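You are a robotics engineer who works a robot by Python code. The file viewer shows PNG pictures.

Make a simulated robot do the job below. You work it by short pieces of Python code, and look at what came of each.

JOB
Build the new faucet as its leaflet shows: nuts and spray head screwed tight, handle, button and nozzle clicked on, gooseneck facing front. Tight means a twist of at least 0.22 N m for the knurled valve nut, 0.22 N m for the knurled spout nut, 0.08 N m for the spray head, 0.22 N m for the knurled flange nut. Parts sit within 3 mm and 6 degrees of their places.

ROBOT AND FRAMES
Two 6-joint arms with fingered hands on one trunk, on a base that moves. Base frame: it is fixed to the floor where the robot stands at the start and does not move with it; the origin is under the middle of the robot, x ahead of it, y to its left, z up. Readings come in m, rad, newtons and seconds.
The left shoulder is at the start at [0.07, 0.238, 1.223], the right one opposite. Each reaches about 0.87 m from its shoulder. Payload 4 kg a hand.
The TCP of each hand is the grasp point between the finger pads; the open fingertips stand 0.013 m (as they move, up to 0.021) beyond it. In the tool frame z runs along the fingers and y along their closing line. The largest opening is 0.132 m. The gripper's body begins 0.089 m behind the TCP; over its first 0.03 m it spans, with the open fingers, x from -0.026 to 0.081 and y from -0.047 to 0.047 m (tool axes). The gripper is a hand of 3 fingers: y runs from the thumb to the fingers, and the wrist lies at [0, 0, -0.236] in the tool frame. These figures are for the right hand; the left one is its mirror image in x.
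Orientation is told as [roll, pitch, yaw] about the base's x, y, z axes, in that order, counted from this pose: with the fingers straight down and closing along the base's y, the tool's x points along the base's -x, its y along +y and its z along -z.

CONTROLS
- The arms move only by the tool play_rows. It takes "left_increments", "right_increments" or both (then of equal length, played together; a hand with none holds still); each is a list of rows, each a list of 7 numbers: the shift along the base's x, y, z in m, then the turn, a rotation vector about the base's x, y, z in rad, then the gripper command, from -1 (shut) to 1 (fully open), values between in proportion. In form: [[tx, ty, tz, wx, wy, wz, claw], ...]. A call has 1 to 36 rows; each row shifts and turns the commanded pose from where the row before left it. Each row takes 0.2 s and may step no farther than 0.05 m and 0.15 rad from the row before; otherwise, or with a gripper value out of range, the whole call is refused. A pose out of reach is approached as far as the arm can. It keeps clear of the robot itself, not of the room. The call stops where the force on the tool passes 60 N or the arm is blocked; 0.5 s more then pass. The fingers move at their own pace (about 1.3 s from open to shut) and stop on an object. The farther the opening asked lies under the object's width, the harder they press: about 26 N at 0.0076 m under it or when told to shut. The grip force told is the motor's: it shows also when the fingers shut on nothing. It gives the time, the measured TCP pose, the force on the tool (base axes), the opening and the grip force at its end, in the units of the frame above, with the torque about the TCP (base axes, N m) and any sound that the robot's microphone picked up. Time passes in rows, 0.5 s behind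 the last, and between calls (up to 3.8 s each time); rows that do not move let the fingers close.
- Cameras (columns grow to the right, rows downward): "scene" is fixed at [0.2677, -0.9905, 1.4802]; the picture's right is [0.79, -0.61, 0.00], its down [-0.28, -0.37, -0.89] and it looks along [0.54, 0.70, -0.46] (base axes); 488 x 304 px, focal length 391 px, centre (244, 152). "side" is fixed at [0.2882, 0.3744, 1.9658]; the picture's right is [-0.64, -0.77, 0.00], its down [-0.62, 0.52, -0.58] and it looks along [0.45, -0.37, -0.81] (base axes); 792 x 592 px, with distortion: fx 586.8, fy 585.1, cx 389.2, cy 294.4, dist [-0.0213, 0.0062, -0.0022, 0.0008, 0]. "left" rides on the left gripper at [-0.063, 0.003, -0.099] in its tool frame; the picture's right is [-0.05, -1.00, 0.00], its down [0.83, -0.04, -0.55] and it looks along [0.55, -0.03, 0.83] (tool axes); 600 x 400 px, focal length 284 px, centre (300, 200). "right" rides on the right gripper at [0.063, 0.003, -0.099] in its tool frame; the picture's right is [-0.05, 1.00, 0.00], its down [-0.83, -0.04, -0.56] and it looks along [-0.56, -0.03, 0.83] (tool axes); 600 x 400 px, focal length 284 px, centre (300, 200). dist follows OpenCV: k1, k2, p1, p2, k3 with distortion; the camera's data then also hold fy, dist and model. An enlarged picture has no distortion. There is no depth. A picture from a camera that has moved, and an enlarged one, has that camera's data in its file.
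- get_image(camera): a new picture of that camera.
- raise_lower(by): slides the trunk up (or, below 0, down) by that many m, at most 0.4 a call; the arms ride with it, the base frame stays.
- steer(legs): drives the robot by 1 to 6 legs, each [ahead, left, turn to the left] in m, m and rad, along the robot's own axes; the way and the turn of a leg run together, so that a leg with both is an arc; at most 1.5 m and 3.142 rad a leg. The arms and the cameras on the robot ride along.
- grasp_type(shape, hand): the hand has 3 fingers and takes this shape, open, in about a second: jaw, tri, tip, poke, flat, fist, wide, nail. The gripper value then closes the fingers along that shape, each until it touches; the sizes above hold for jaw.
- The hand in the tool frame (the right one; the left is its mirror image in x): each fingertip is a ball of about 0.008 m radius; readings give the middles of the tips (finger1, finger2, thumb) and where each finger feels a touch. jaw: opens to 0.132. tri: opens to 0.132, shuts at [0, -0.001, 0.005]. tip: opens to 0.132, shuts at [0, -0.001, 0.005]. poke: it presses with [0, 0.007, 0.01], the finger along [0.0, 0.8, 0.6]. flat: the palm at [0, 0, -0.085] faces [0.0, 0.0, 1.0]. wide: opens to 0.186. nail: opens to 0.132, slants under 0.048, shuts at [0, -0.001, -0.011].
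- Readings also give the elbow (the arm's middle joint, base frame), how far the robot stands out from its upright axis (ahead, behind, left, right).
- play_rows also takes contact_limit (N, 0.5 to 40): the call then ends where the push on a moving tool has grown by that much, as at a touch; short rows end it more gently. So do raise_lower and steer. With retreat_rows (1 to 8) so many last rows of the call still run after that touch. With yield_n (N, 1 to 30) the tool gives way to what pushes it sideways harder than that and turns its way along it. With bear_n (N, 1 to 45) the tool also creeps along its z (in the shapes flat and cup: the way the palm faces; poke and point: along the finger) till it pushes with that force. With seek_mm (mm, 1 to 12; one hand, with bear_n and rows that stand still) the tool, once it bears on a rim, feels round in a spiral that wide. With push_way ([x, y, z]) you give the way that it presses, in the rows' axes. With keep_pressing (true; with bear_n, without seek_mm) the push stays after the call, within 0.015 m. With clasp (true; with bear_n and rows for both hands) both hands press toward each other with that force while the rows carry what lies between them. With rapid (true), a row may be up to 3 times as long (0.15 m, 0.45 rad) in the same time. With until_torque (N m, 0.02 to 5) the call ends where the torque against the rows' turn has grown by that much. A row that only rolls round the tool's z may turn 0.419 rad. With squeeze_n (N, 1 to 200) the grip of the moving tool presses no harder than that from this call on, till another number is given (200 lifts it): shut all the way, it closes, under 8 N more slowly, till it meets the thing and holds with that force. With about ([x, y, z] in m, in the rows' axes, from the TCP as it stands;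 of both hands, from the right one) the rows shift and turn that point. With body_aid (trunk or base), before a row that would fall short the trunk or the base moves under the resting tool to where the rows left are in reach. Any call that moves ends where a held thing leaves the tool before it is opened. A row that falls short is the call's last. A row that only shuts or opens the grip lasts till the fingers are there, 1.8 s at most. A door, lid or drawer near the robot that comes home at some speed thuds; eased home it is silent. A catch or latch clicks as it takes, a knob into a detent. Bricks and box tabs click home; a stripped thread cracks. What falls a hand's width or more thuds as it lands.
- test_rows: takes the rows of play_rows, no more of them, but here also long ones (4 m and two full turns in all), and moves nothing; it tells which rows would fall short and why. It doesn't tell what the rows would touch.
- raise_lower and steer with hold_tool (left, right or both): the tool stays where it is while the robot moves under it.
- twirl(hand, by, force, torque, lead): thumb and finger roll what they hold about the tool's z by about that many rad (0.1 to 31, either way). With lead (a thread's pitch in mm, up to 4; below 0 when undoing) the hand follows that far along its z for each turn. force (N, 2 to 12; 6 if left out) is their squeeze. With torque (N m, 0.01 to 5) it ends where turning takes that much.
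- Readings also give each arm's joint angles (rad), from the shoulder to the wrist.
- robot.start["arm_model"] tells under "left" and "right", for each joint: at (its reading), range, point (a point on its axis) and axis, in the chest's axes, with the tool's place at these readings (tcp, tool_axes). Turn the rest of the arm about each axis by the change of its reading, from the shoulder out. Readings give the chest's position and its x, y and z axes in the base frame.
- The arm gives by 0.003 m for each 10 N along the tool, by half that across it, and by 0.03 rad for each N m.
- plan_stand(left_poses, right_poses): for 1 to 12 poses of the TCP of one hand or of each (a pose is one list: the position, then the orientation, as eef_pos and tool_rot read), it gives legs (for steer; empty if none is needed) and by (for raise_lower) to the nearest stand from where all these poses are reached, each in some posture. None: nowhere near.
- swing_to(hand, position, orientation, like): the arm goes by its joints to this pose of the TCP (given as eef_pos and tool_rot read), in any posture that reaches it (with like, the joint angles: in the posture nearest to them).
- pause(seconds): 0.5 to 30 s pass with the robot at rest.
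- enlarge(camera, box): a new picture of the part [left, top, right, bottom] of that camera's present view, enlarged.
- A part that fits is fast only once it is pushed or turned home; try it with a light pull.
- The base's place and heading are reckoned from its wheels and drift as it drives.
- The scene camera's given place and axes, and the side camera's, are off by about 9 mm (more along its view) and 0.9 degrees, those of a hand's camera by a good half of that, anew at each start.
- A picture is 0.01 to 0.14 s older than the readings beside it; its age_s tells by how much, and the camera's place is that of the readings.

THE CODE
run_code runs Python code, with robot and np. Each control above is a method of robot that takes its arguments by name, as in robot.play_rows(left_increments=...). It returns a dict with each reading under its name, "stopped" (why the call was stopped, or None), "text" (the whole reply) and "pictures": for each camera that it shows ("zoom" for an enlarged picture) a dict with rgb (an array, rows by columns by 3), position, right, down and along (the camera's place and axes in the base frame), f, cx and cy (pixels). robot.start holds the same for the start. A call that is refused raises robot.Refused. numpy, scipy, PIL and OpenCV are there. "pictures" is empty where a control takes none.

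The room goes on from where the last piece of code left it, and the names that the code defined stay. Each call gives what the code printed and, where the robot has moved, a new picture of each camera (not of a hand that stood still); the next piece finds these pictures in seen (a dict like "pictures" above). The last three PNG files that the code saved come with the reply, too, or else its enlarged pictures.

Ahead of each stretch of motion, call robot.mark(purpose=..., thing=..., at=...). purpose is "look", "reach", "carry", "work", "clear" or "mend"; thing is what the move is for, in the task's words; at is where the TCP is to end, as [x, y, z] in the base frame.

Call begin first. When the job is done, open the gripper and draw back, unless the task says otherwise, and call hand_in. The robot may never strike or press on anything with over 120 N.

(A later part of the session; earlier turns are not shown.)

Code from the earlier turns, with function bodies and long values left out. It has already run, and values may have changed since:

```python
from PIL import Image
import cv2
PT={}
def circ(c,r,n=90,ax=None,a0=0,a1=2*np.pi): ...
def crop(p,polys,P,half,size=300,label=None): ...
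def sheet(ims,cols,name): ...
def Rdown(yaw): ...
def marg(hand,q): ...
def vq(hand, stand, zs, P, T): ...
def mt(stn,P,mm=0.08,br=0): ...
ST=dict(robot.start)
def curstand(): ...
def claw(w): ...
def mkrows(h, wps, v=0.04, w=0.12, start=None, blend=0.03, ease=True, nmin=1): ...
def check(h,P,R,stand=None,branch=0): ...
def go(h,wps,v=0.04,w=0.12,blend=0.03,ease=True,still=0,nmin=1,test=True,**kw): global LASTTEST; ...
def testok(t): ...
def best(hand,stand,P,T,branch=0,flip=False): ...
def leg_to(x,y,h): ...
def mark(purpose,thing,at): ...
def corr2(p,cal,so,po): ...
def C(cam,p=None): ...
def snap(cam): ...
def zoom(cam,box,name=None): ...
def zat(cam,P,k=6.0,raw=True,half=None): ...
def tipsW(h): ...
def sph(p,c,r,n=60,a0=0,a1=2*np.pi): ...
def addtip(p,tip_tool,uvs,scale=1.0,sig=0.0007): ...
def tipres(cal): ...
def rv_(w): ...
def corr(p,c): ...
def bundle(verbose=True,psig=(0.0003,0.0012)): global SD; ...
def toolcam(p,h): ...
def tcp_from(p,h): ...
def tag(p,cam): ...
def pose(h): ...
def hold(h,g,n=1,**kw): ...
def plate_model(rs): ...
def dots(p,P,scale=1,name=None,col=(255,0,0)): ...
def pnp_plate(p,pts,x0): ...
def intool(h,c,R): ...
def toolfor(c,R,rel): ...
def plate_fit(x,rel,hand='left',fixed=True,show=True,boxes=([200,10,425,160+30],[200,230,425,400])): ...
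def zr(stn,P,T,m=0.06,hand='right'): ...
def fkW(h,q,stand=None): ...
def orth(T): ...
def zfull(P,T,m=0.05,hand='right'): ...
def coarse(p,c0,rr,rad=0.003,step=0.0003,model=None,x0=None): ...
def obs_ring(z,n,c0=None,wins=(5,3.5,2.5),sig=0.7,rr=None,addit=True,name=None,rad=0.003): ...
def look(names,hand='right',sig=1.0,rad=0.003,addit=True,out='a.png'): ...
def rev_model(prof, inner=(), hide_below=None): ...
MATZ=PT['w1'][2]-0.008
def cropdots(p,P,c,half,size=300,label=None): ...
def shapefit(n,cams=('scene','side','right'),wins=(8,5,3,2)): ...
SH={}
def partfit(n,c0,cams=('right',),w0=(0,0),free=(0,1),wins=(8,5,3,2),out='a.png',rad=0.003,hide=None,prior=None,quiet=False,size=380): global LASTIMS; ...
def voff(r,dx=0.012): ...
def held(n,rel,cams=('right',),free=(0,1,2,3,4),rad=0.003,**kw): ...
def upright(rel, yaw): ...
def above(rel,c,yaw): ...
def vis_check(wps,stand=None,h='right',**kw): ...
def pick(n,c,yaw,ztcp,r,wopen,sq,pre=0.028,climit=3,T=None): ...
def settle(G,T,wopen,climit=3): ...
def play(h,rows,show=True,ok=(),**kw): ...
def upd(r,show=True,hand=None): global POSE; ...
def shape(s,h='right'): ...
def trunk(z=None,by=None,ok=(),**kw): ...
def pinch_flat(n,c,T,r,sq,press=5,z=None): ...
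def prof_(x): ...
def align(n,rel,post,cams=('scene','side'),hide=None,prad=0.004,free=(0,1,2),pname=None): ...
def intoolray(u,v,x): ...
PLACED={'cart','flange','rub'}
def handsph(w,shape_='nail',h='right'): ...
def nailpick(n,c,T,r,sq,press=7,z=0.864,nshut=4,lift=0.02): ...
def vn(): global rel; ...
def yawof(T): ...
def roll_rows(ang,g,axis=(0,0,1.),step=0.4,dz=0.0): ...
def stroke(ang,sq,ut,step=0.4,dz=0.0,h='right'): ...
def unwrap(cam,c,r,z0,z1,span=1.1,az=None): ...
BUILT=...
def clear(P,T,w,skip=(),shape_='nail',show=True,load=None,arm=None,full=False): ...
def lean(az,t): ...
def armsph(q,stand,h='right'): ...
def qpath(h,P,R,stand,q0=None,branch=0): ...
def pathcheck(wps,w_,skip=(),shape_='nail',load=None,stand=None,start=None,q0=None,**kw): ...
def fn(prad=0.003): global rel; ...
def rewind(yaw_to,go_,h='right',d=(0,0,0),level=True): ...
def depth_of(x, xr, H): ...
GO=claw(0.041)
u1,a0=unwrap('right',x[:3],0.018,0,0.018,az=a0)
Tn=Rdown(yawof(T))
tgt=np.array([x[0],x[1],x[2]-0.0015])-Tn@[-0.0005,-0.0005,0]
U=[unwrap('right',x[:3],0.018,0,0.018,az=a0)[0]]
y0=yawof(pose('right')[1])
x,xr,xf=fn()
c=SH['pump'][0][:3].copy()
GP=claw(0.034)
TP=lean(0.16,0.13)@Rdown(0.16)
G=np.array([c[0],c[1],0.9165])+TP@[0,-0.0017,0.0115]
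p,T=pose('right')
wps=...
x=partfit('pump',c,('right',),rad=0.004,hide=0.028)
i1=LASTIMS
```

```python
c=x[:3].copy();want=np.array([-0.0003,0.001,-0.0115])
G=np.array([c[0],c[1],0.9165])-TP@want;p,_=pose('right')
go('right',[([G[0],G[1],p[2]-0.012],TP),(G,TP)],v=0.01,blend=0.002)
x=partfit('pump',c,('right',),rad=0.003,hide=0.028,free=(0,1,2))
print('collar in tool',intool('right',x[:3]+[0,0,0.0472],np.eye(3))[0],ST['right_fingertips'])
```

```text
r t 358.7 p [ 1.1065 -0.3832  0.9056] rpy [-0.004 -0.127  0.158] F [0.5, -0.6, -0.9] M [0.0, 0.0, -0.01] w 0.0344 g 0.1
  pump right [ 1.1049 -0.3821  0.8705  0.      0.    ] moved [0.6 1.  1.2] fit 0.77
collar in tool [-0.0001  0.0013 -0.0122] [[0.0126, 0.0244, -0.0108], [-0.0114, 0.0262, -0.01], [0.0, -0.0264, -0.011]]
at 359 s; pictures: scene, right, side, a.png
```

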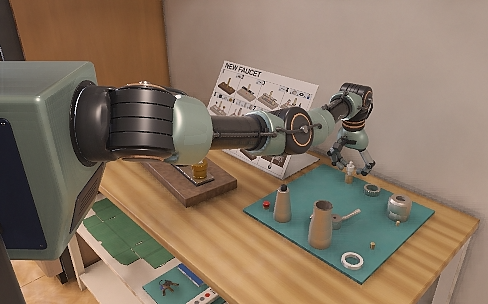

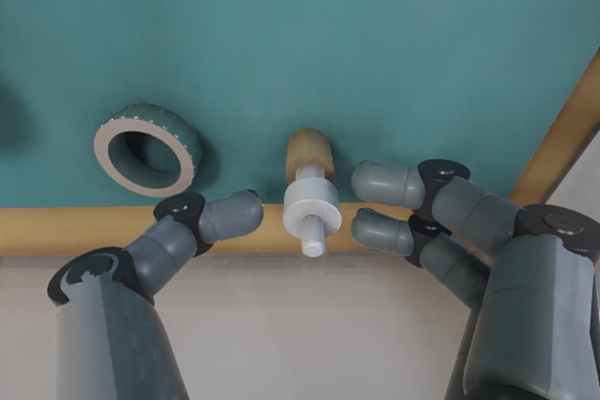

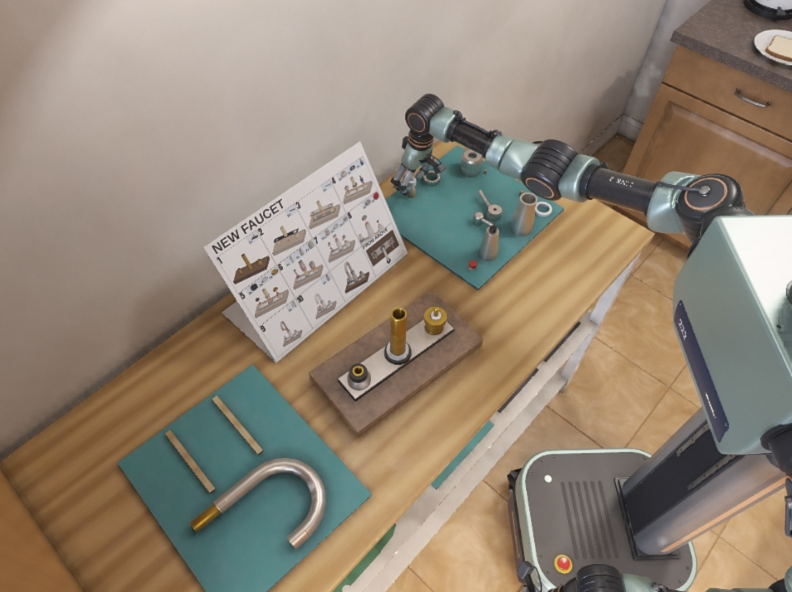

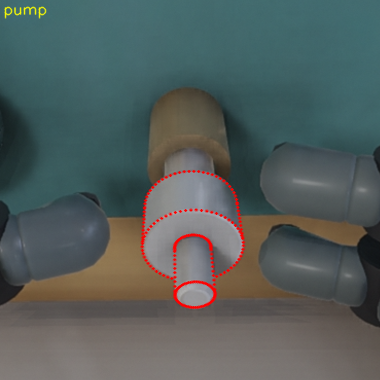

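```python
rel=intool('right',x[:3],np.eye(3))
hold('right',-1,1,squeeze_n=7);print(ST['right_fingertips'],ST['right_touch'])
x,rel=held('pump',rel,hide=0.028);i1=LASTIMS
xf,_=held('pump',rel,('scene',),free=(0,1,3,4),hide=0.028,prior=[.002,.002,1,.03,.03]);sheet(i1+LASTIMS,2,'a.png')
```

```text
r t 360.3 p [ 1.1064 -0.3828  0.9054] rpy [-0.003 -0.126  0.158] F [0.5, -0.4, 0.4] M [0.02, 0.01, 0.0] w 0.0137 g 6.9
[[0.0124, 0.0123, -0.0116], [-0.0122, 0.0136, -0.0105], [-0.0001, -0.0177, -0.0135]] [[0.0073, 0.0077, -0.0104], [-0.0067, 0.0082, -0.008], [0.0002, -0.0107, -0.0134]]
  pump right [ 1.105  -0.3822  0.8708  0.0216  0.0074] moved [ 0.2 -0.5  0.4] fit 0.74
  pump scene [ 1.1046 -0.3837  0.8708  0.016   0.0068] moved [-0.4 -1.5  0. ] fit 0.86
at 360 s; pictures: scene, right, side, a.png
```

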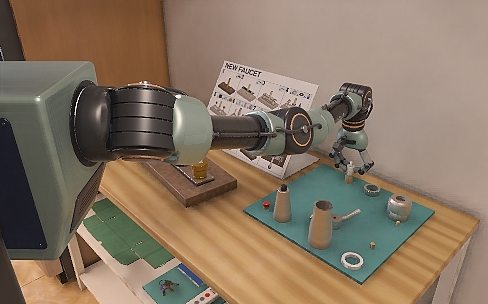

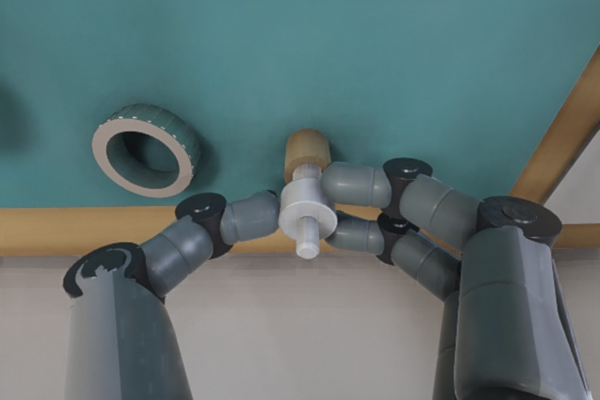

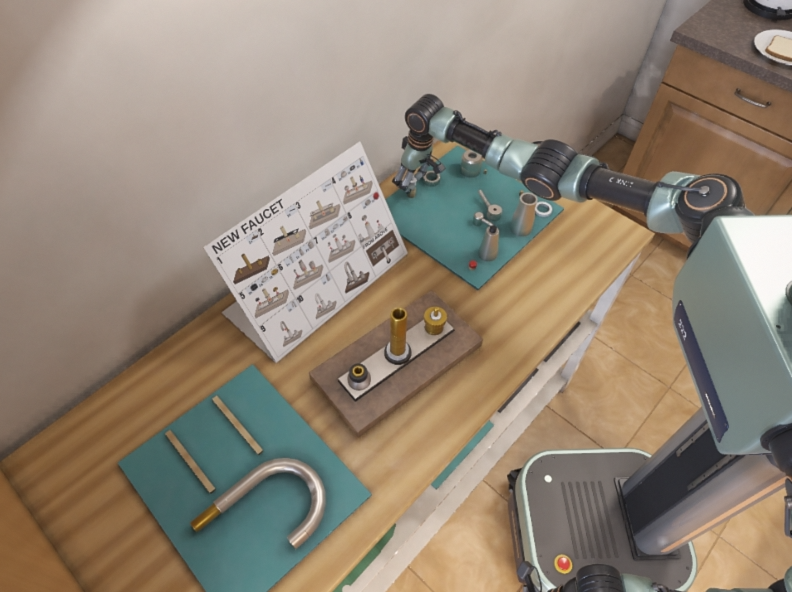

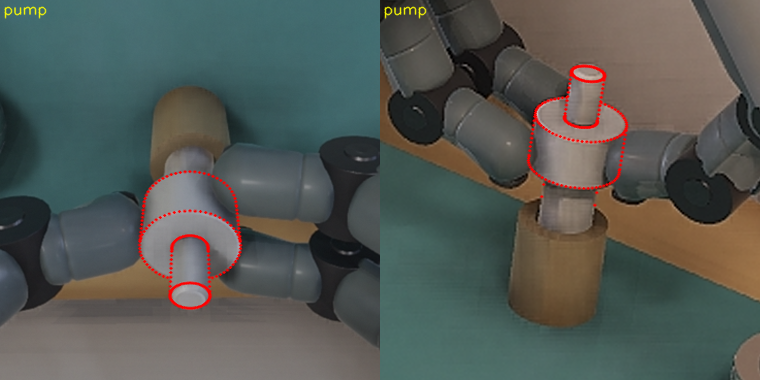

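```python
p,T=pose('right');mark('carry','pump',[PT['PL'][0],PT['PL'][1],0.94])
go('right',[(p+[0,0,0.04],T)],v=0.007)
x,rel=held('pump',rel);i1=LASTIMS
xf,_=held('pump',rel,('scene','side'),free=(0,1,2,3,4));sheet(i1+LASTIMS,3,'a.png');print(ST['right_touch'])
```

```text
r t 362.2 p [ 1.1082 -0.3833  0.944 ] rpy [-0.005 -0.129  0.157] F [-0.3, 0.5, -0.8] M [0.0, 0.02, -0.04] w 0.0132 g 7.1
  pump right [ 1.1066 -0.384   0.9092 -0.0076  0.0146] moved [-0.3 -1.2 -0.2] fit 0.78
  pump scene+side [ 1.1058 -0.3838  0.9092 -0.0052  0.0107] moved [-0.8  0.2  0.1] fit 0.79
[[0.0079, 0.0081, -0.0103], [-0.0069, 0.0078, -0.009], [0.0004, -0.0111, -0.0136]]
at 362 s; pictures: scene, right, side, a.png
```

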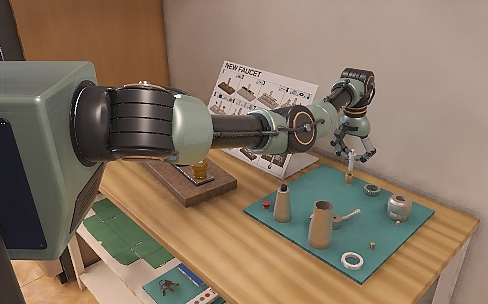

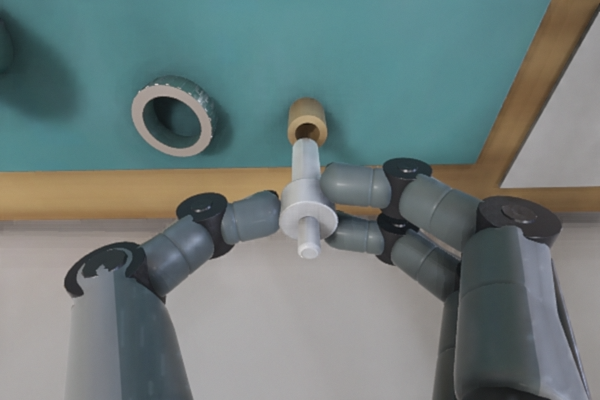

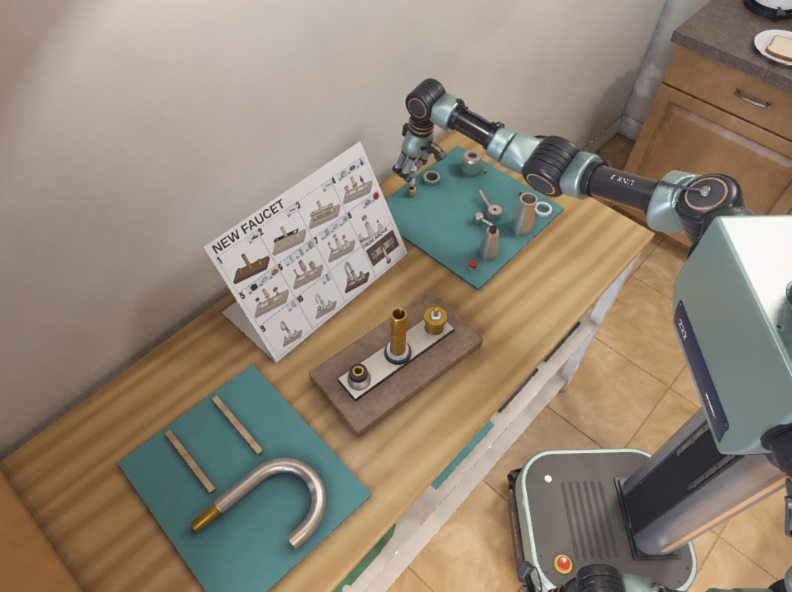

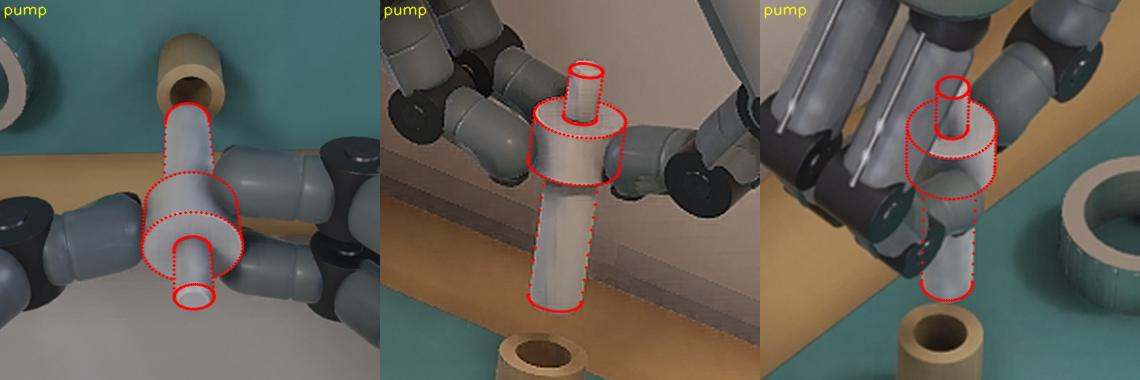

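```python
PLACED.add('pump');p,T=pose('right')
P1,T1=above(rel,[PT['PL'][0]+0.002,PT['PL'][1],0.950],0.35)
wps=[(p+[-0.04,0,0.03],lean(0.2,0.16)@Rdown(0.16)),([0.95,-0.32,0.975],lean(0.3,0.25)@Rdown(0.15)),([0.90,-0.16,0.98],lean(0.8,0.32)@Rdown(0.1)),([0.862,-0.015,1.01],lean(0.9,0.22)@Rdown(0.1)),([0.80,0.072,1.015],lean(0.8,0.17)@Rdown(0.25)),(P1+[0.003,0.001,0.02],T1),(P1,T1)]
rows=pathcheck(wps,0.014,load=[[*rel[0],.007]],v=0.04,blend=0.012)
go('right',wps,v=0.04,blend=0.012)
def pm():
    global rel
    x,rel=held('pump',rel,rad=0.002);i1=LASTIMS
    xr,m,fr,im=obs_ring(zat('right',PT['PL'],half=0.025),'PL',c0=PT['PL']+[0.002,0,0],addit=False,rad=0.003)
    xf,_=held('pump',rel,('side',),free=(0,1),rad=0.003);i2=LASTIMS
    sheet(i1+[cv2.resize(im,(380,380))]+i2,3,'a.png');print('pump-post',((x[:3]-xr[:3])*1000).round(1),'fit',fr,'side',((xf[:3]-PT['PL'])*1000).round(1),rel[0]);return x,xr,xf
x,xr,xf=pm()
```

```text
19 rows; margins [0.27, 0.31, 0.23, 0.22, 0.22, 0.22, 0.16, 0.11, 0.08, 0.08, 0.06, 0.04, 0.04, 0.07, 0.1, 0.14, 0.19, 0.17, 0.14, 0.14] q [ 1.04 -0.27  0.    0.9  -0.24 -1.85 -0.88] maxdq [0.18 0.13 0.   0.29 0.17 0.09 0.17]
  clear snut:51 snut:60 leaflet:78 leaflet:67 leaflet:66 leaflet:76 leaflet:64 leaflet:59 leaflet:66 leaflet:73 leaflet:80 PM:85 PM:56 PM:38 PM:35 PM:39 PL:48 PL:26 PL:11 PL:-1
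r t 367.1 p [0.7508 0.0671 0.9858] rpy [ 0.006 -0.144  0.349] F [0.1, 1.0, 0.3] M [0.01, -0.04, 0.0] w 0.0127 g 6.6
  pump right [0.7496 0.0676 0.951  0.0274 0.012 ] moved [-0.1  0.9  0.2] fit 0.79
  pump side [0.7473 0.0685 0.951  0.0274 0.012 ] moved [-2.2  1.   0. ] fit 0.67
pump-post [ 1.2 -0.4  7. ] fit 0.6388888888888888 side [ 0.6 -0.6  7. ] [0.006  0.0006 0.0342]
at 367 s; pictures: scene, right, side, a.png
```

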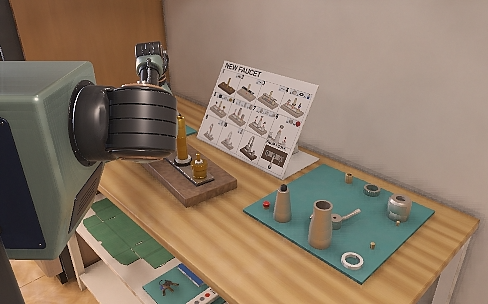

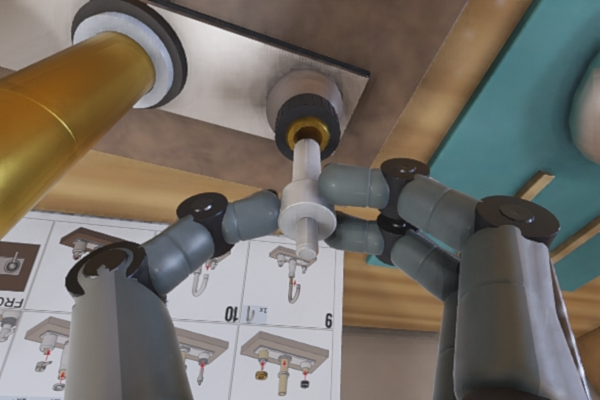

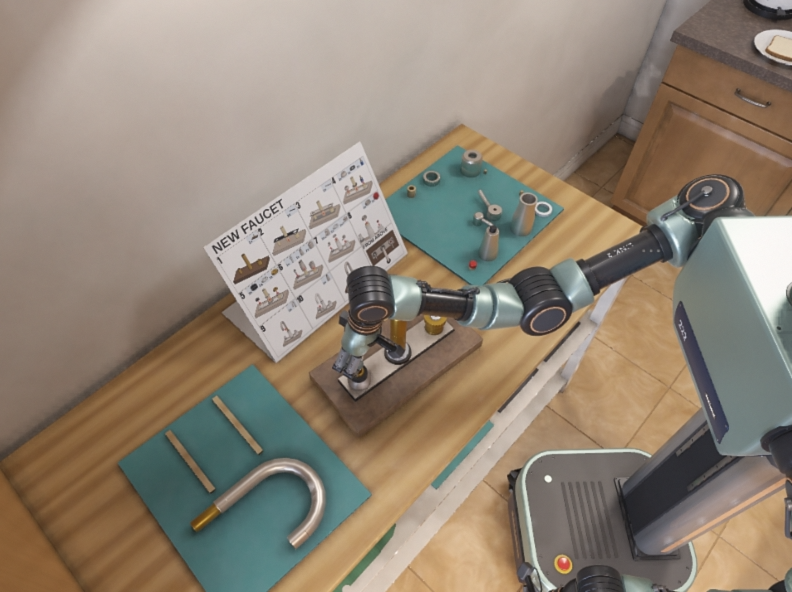

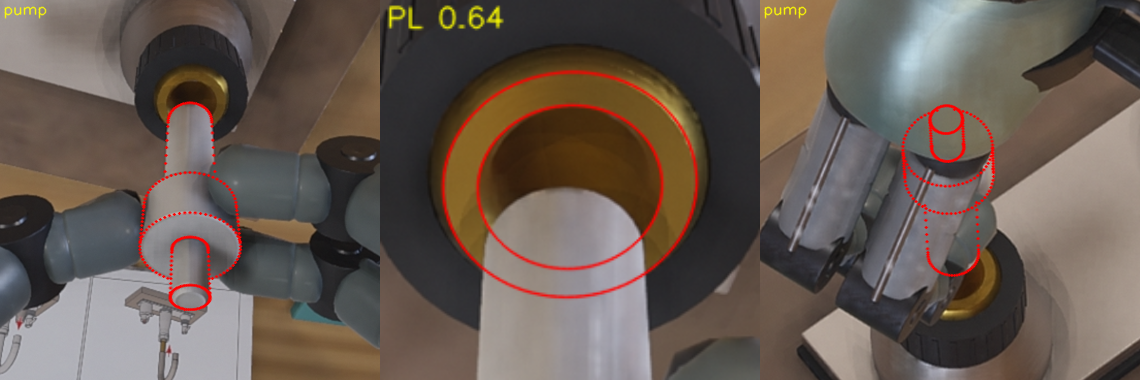

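```python
p,T=pose('right');e=x[:3]-xr[:3]
P2,T2=above(rel,x[:3]-[e[0]*0.8,e[1]*0.8,0.005],0.35)
go('right',[(P2,T2)],v=0.004,nmin=2)
x,xr,xf=pm()
```

```text
r t 367.8 p [0.7484 0.0705 0.9818] rpy [-0.025 -0.143  0.353] F [-0.2, 0.4, -1.1] M [-0.02, 0.0, -0.02] w 0.0127 g 7.2
  pump right [ 0.7476  0.0698  0.947  -0.0026  0.0034] moved [ 0. -0. -0.] fit 0.82
  pump side [ 0.7456  0.0729  0.947  -0.0026  0.0034] moved [-1.9  3.1  0. ] fit 0.65
pump-post [0.1 0.5 3. ] fit 0.6981132075471698 side [-1.1  3.9  3. ] [0.0059 0.0006 0.0343]
at 368 s; pictures: scene, right, side, a.png
```

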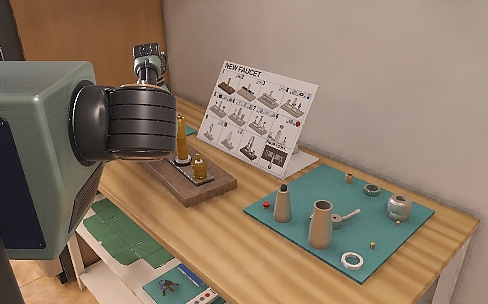

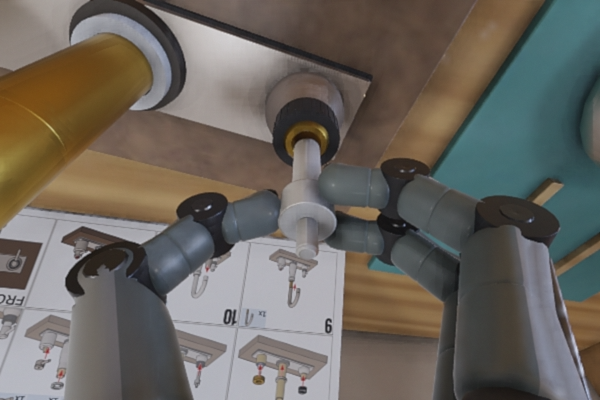

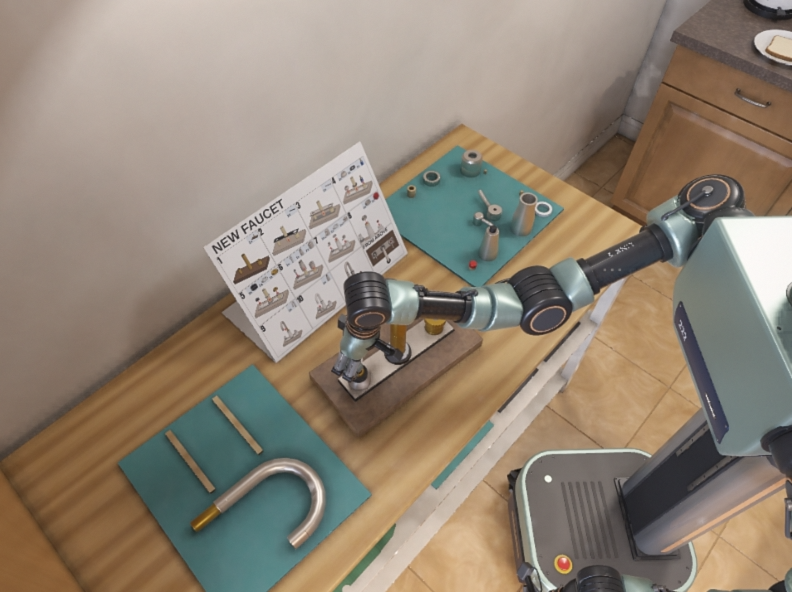

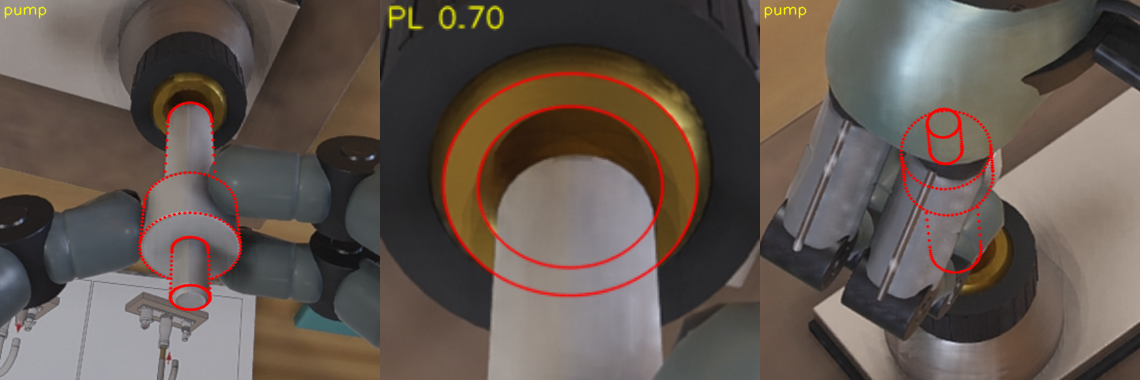

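```python
p,T=pose('right')
r=go('right',[(p+[0,-0.0002,-0.047],T)],v=0.004,contact_limit=3.5)
x,rel=held('pump',rel,hide=0.04)
```

```text
r t 371.1 p [0.7477 0.0702 0.9396] rpy [-0.025 -0.143  0.354] F [1.4, -0.9, 1.7] M [0.0, 0.05, -0.01] w 0.0122 g 6.9
   STOP: stopped in row 14 (right hand): the force on the tool changed by as much as was asked 
  pump right [ 0.7485  0.0692  0.9046 -0.0053 -0.0299] moved [ 1.6 -0.4 -0.2] fit 0.77
at 371 s; pictures: scene, right, side, a.png
```

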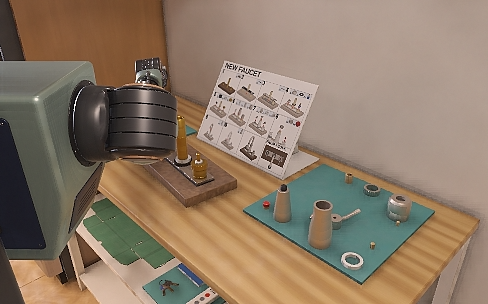

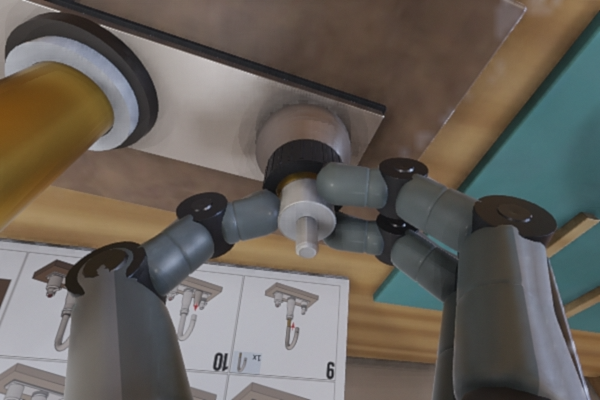

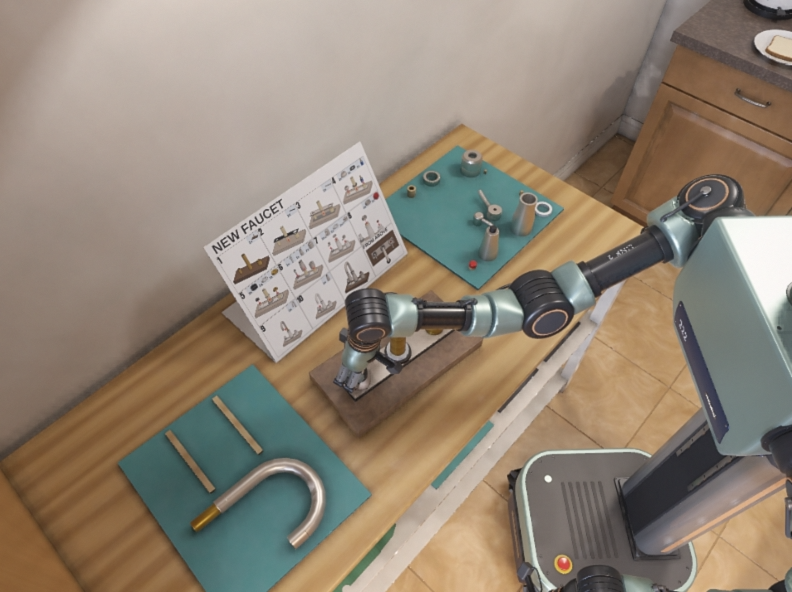

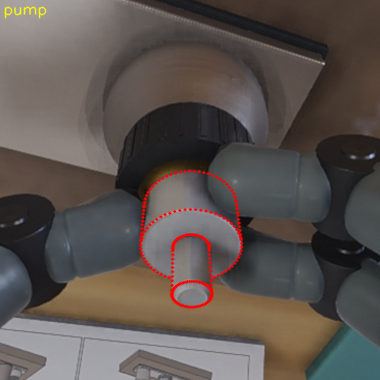

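```python
p,T=pose('right');mark('clear','pump',[p[0],p[1],1.0])
hold('right',claw(0.034),1)
x=partfit('pump',x[:3],('right',),free=(0,1,2),hide=0.04,rad=0.002,out='b.png')
BUILT['PL']=(np.array([*PT['PL'][:2],0.903]),np.array([[.024,0],[.018,.022],[.018,.039],[.011,.039],[.011,.055],[.004,.055],[.004,.068]]))
c=SH['dome'][0][:3].copy();TD=Rdown(0.1);GD=claw(0.066)
G=np.array([c[0],c[1],MATZ+0.034-0.006]);p,T=pose('right')
wps=[([p[0],p[1],0.995],T,claw(0.034)),([0.81,0.072,1.008],lean(0.9,0.18)@Rdown(0.25),claw(0.04)),([0.865,-0.015,1.005],lean(0.9,0.22)@Rdown(0.1),claw(0.045)),([0.90,-0.16,0.98],lean(0.8,0.32)@Rdown(0.1),claw(0.05)),([0.96,-0.36,0.975],lean(0.2,0.22)@Rdown(0.1),claw(0.06)),(G+[-0.02,0.035,0.07],lean(0,0.03)@TD,GD),(G+[0,0,0.045],TD,GD)]
rows=pathcheck(wps,0.06,v=0.04,blend=0.012)
```

```text
r t 372.4 p [0.7476 0.0696 0.9398] rpy [-0.024 -0.143  0.354] F [-0.2, -1.2, -0.2] M [0.0, -0.04, 0.0] w 0.0321 g 0.0
  pump right [0.7476 0.0691 0.9039 0.     0.    ] moved [-0.8 -0.1 -0.6] fit 0.79
23 rows; margins [0.13, 0.13, 0.14, 0.21, 0.22, 0.16, 0.12, 0.08, 0.05, 0.05, 0.07, 0.08, 0.09, 0.12, 0.17, 0.25, 0.35, 0.44, 0.49, 0.47, 0.39, 0.32, 0.32, 0.33] q [ 0.62  1.13  0.    0.69  0.83 -1.68 -1.55] maxdq [0.18 0.15 0.   0.2  0.16 0.11 0.18]
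  clear PL:12 PM:16 PM:18 PM:38 PM:48 PM:33 PM:32 PM:39 PM:61 PM:89 spray:90 spray:83 body:68 body:64 leaflet:69 leaflet:76 spray:87 noz:88 lever4:77 dome:68 dome:46 dome:38 dome:24 dome:21
at 372 s; pictures: scene, right, side, b.png
```

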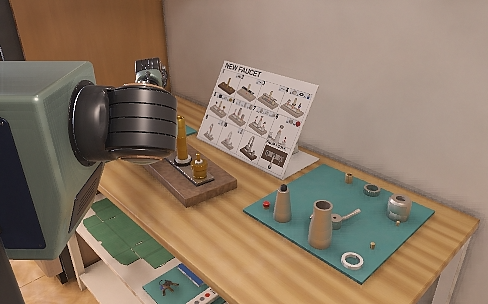

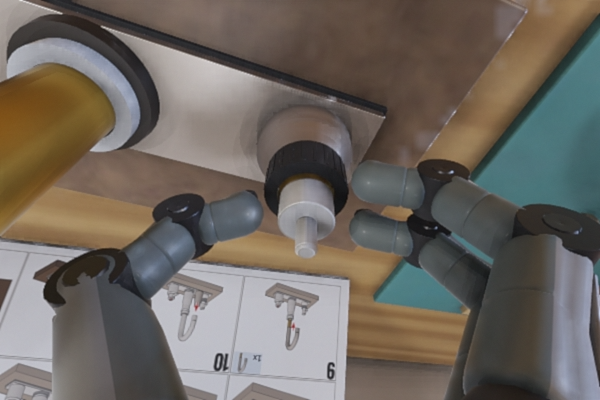

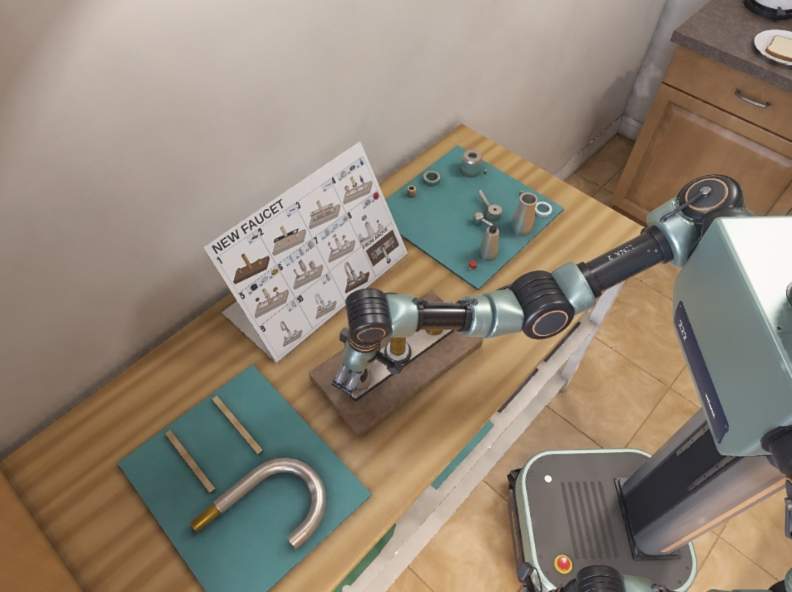

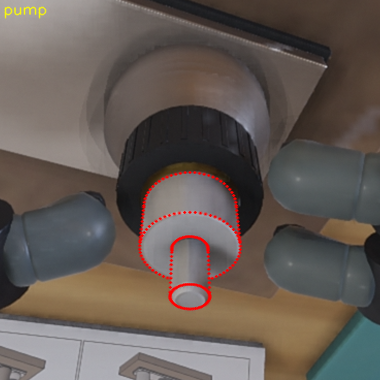

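```python
mark('reach','dome',G)
go('right',wps,v=0.04,blend=0.012)
x=partfit('dome',c,('right',),rad=0.004)
```

```text
r t 378.1 p [ 1.0744 -0.5704  0.9451] rpy [-0.006 -0.008  0.101] F [-0.4, 0.2, 0.5] M [0.01, -0.03, 0.01] w 0.0656 g 0.1
  dome right [ 1.0752 -0.57    0.8693  0.      0.    ] moved [ 0.7 -1.1  0. ] fit 0.50
at 378 s; pictures: scene, right, side, a.png
```

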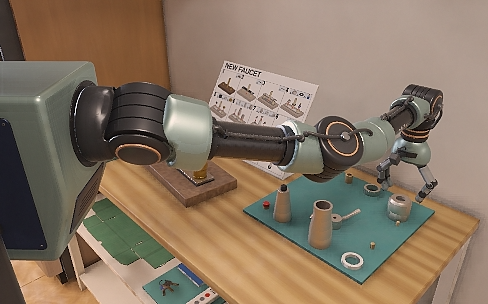

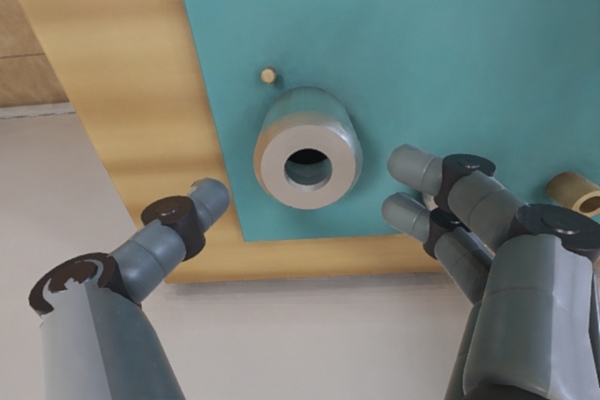

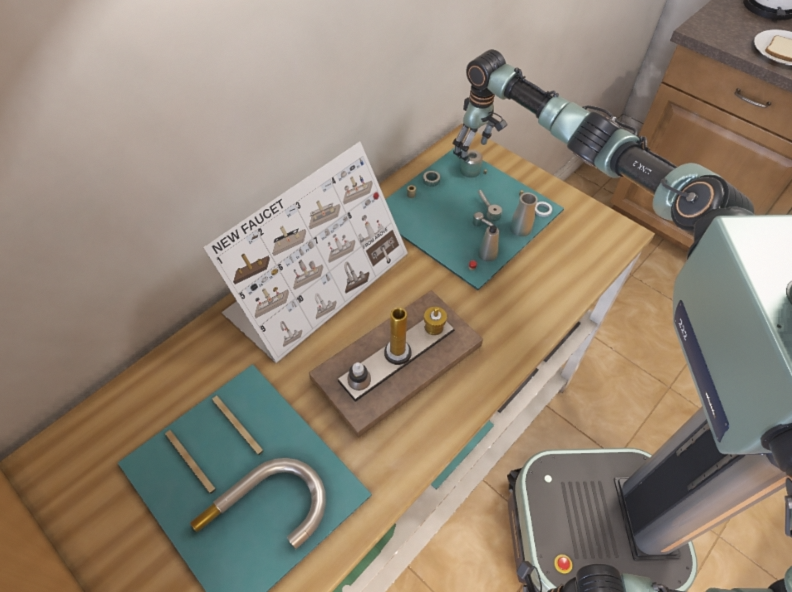

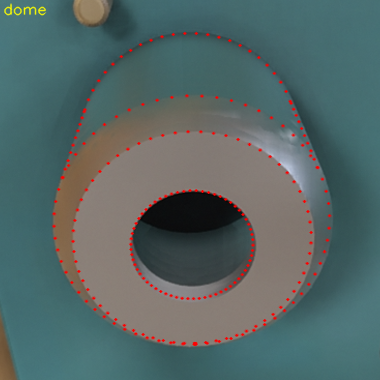

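```python
c=x[:3].copy();G=np.array([c[0],c[1],0.8945])-TD@[0,0.0003,0];p,_=pose('right')
go('right',[([G[0],G[1],p[2]-0.012],TD,claw(0.062)),(G,TD,claw(0.062))],v=0.014,blend=0.002)
x=partfit('dome',c,('right',),rad=0.003);rel=intool('right',x[:3],np.eye(3));print(rel[0])
assert np.hypot(*rel[0][:2])<0.003
hold('right',-1,1,squeeze_n=14);print(ST['right_fingertips'],ST['right_touch'])
p,T=pose('right');mark('carry','dome',[PT['PR'][0],PT['PR'][1],0.93])
go('right',[(p+[0,0,0.022],T)],v=0.008)
x,rel=held('dome',rel);i1=LASTIMS;xf,_=held('dome',rel,('scene','side'));sheet(i1+LASTIMS,3,'a.png');print(rel[0],ST['right_touch'])
```

```text
r t 379.8 p [ 1.0765 -0.5671  0.8903] rpy [0.003 0.003 0.102] F [-0.2, -0.3, -1.0] M [-0.02, 0.0, 0.03] w 0.0622 g 0.0
  dome right [ 1.075  -0.57    0.8693  0.      0.    ] moved [-0.1 -0.   0. ] fit 0.54
[ 0.0016 -0.0029  0.021 ]
Traceback (most recent call last):
  File "code128", line 4, in <module>
    assert np.hypot(*rel[0][:2])<0.003
           ^^^^^^^^^^^^^^^^^^^^^^^^^^^
AssertionError
at 380 s; pictures: scene, right, side, a.png
```

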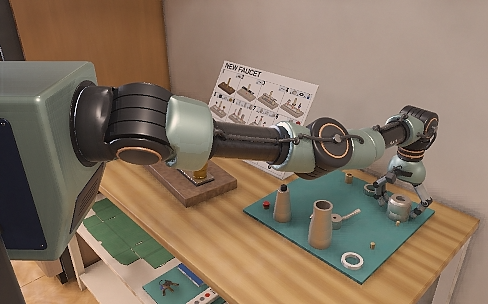

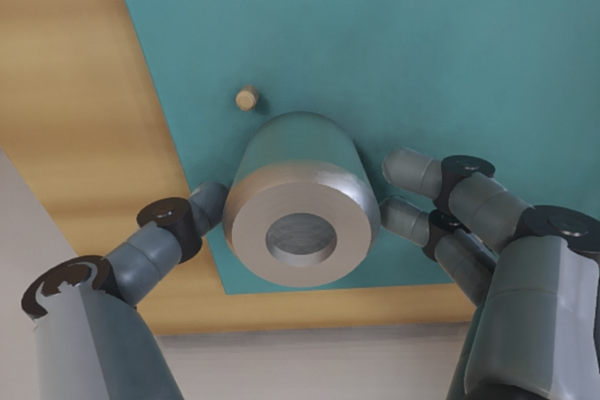

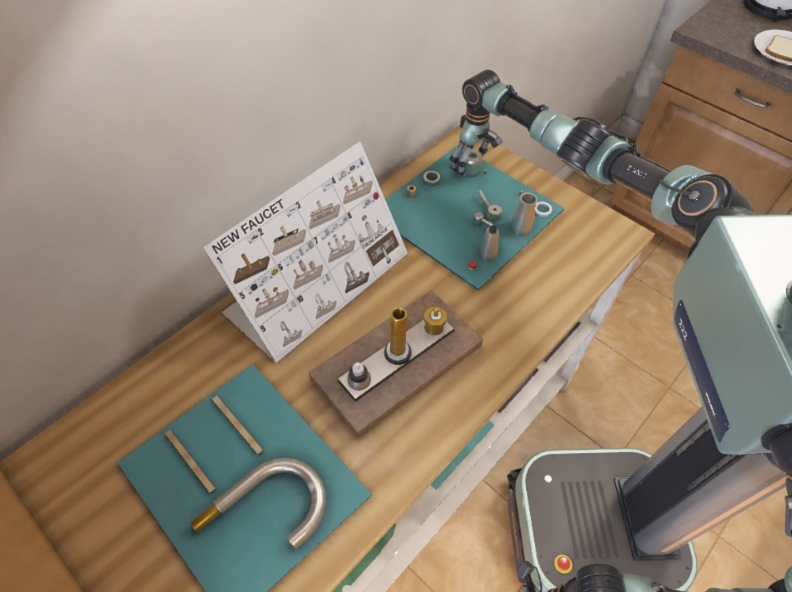

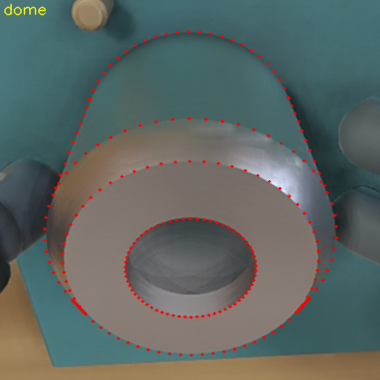

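```python
p,T=pose('right')
go('right',[(p+[-0.001,-0.0022,0.002],T)],v=0.005)
rel=intool('right',x[:3],np.eye(3));print(rel[0])
hold('right',-1,1,squeeze_n=14);print(ST['right_fingertips'],ST['right_touch'])
p,T=pose('right');mark('carry','dome',[PT['PR'][0],PT['PR'][1],0.93])
go('right',[(p+[0,0,0.022],T)],v=0.008)
x,rel=held('dome',rel);i1=LASTIMS;xf,_=held('dome',rel,('scene','side'));sheet(i1+LASTIMS,3,'a.png');print(rel[0],ST['right_touch'])
```

```text
r t 380.4 p [ 1.0752 -0.5699  0.8931] rpy [0.003 0.003 0.1  ] F [-0.5, -0.3, 0.5] M [0.0, -0.02, -0.01] w 0.0622 g 0.1
[ 0.0001 -0.0002  0.0238]
r t 381.5 p [ 1.0753 -0.5698  0.8933] rpy [0.003 0.003 0.1  ] F [0.6, 0.0, 0.6] M [-0.08, -0.02, 0.01] w 0.0484 g 13.8
[[0.0111, 0.0311, -0.0095], [-0.0123, 0.03, -0.0111], [0.0006, -0.0343, -0.007]] [[0.011, 0.0242, -0.0104], [-0.0095, 0.0237, -0.0104], [0.0014, -0.0268, -0.0072]]
r t 383.0 p [ 1.0746 -0.5706  0.9165] rpy [0.003 0.004 0.101] F [-1.1, -0.1, -1.9] M [0.02, 0.0, 0.02] w 0.0466 g 14.5
  dome right [ 1.074  -0.5723  0.8943 -0.0267 -0.0019] moved [-0.5 -1.5  1.6] fit 0.93
  dome scene+side [ 1.0742 -0.5711  0.8936 -0.0284 -0.0018] moved [ 0.2  1.2 -0.7] fit 0.91
[ 0.0007 -0.0017  0.0222] [[0.0107, 0.0241, -0.0103], [-0.0084, 0.0237, -0.0108], [0.0008, -0.0274, -0.0088]]
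at 383 s; pictures: scene, right, side, a.png
```

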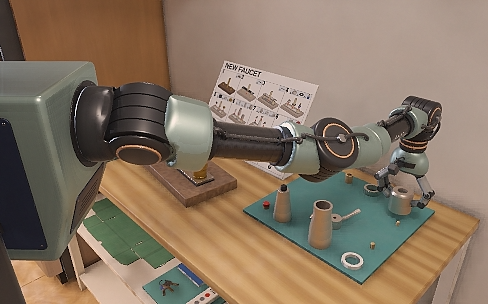

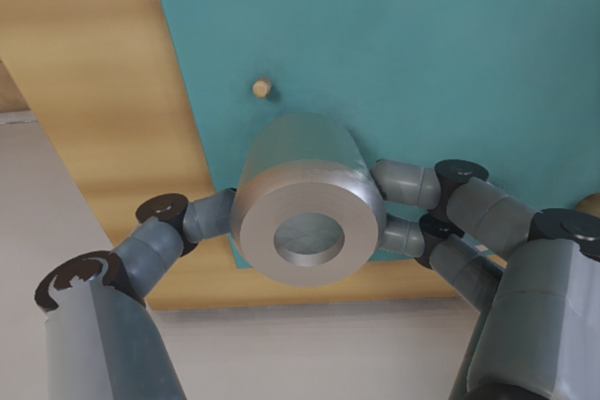

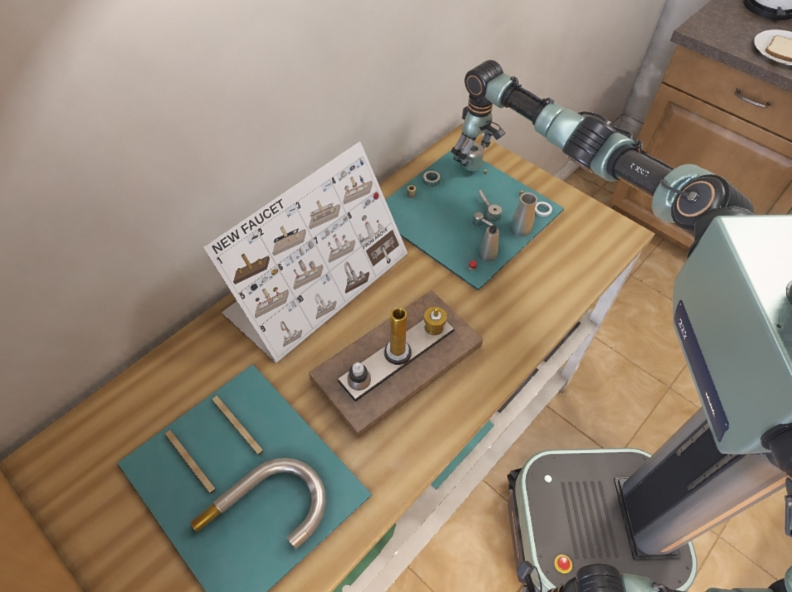

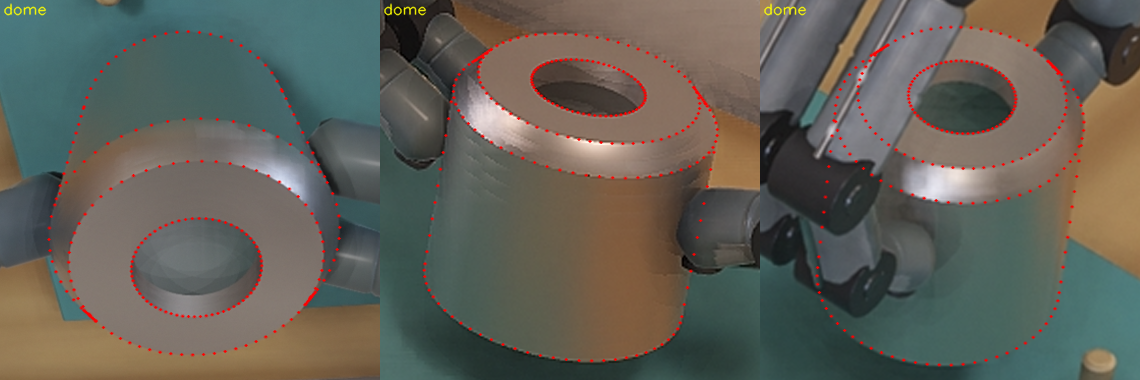

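```python
PLACED.add('dome')
trunk(1.49)
x,rel=held('dome',rel,quiet=True);print(x,rel[0])
P1,T1=above(rel,[PT['PR'][0]+0.0015,PT['PR'][1],0.956],1.2)
wps=[(P1+[0.02,-0.04,0.05],upright(rel,1.1)),(P1+[0,0,0.032],T1),(P1,T1)]
rows=pathcheck(wps,0.048,load=[[*(rel[0]+[0,0,-.02]),.03]],v=0.04,blend=0.01)
```

```text
r t 386.4 p [ 1.0754 -0.5703  1.1501] rpy [0.004 0.003 0.103] F [0.4, -0.1, -1.9] M [0.02, -0.01, -0.01] w 0.0466 g 14.1
[ 1.0748 -0.572   1.1279 -0.0261 -0.0038] [ 0.0007 -0.0017  0.0222]
17 rows; margins [0.27, 0.38, 0.4, 0.42, 0.43, 0.41, 0.38, 0.33, 0.27, 0.21, 0.17, 0.13, 0.11, 0.1, 0.11, 0.16, 0.23, 0.27] q [ 0.34  0.01  0.    1.38  0.04 -1.73 -1.87] maxdq [0.19 0.12 0.   0.21 0.14 0.07 0.1 ]
  clear lever4:237 lever4:225 lever4:208 body:187 body:169 body:157 spray:140 spray:119 spray:106 spray:101 spray:106 spray:120 PR:102 PR:67 PR:34 PR:6 PR:-16 PR:-29
at 386 s; pictures: scene, right, left, side, a.png
```

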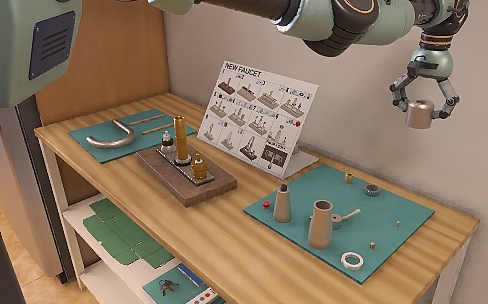

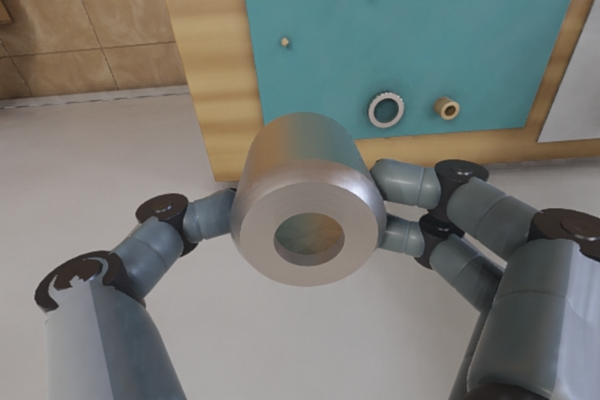

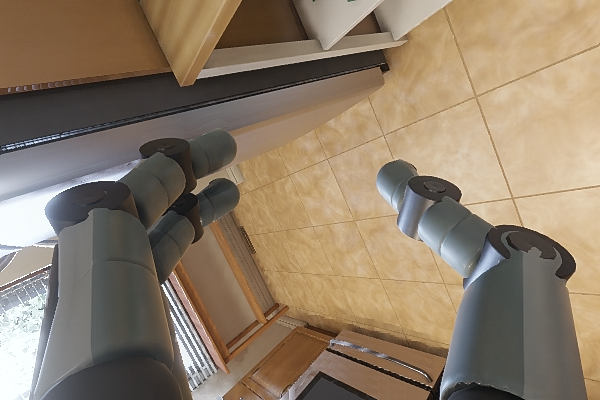

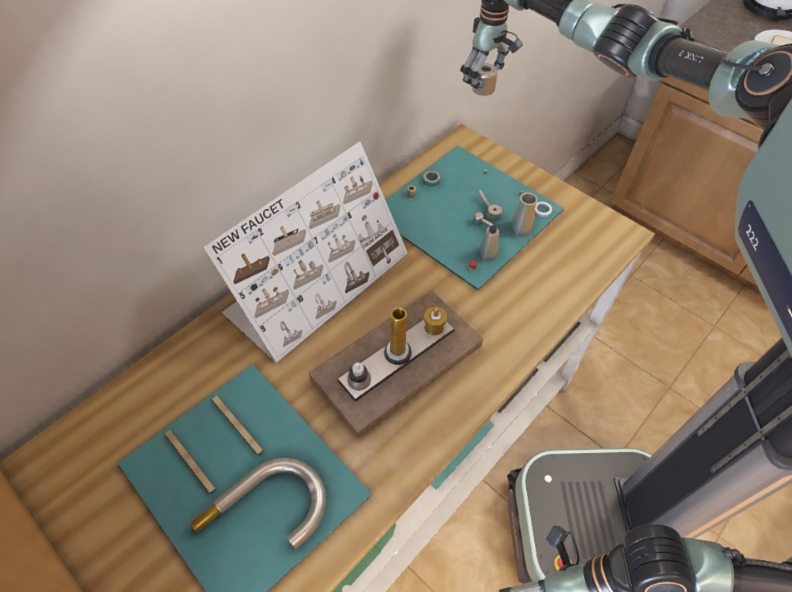

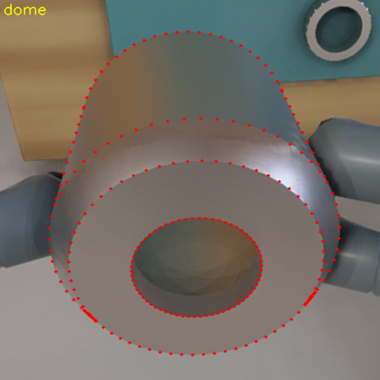

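```python
VN=partfit('vnut',[*PT['PR'][:2],0.9338],('scene','side'),free=(0,1,2),rad=0.002,out=None)[:3]
go('right',wps,v=0.04,blend=0.01)
def dm():
    global rel
    x,rel=held('dome',rel,rad=0.002);i1=LASTIMS
    xf,_=held('dome',rel,('scene','side'),free=(0,1,2));i2=LASTIMS
    print('dome-nut fixed',((xf[:3]-VN)*1000).round(1))
    z=zat('right',[*PT['PR'][:2],0.93],half=0.04,raw=False)
    im=crop(z,[(circ(np.array([x[0],x[1],0.903]),0.0197),(255,0,0)),(circ(np.array([x[0],x[1],0.9338]),0.0235),(0,255,0))],np.array([x[0],x[1],0.925]),0.035,380)
    sheet(i1+i2+[im],4,'a.png');return x,xf
x,xf=dm()
```

```text
vnut scene+side [ 0.7445 -0.1349  0.9337  0.      0.    ] moved [-0.1  0.1 -0.1] fit 0.82
r t 390.1 p [ 0.7443 -0.1335  0.9809] rpy [0.026 0.005 1.195] F [-0.4, -0.9, -2.1] M [0.02, 0.0, 0.01] w 0.0478 g 14.3
  dome right [ 0.7453 -0.1346  0.9587 -0.0049 -0.0177] moved [0.3 0.1 0.1] fit 0.90
  dome scene+side [ 0.7428 -0.1355  0.9593 -0.0049 -0.0177] moved [-2.5 -1.   0.5] fit 0.75
dome-nut fixed [-1.7 -0.6 25.6]
at 390 s; pictures: scene, right, side, a.png
```

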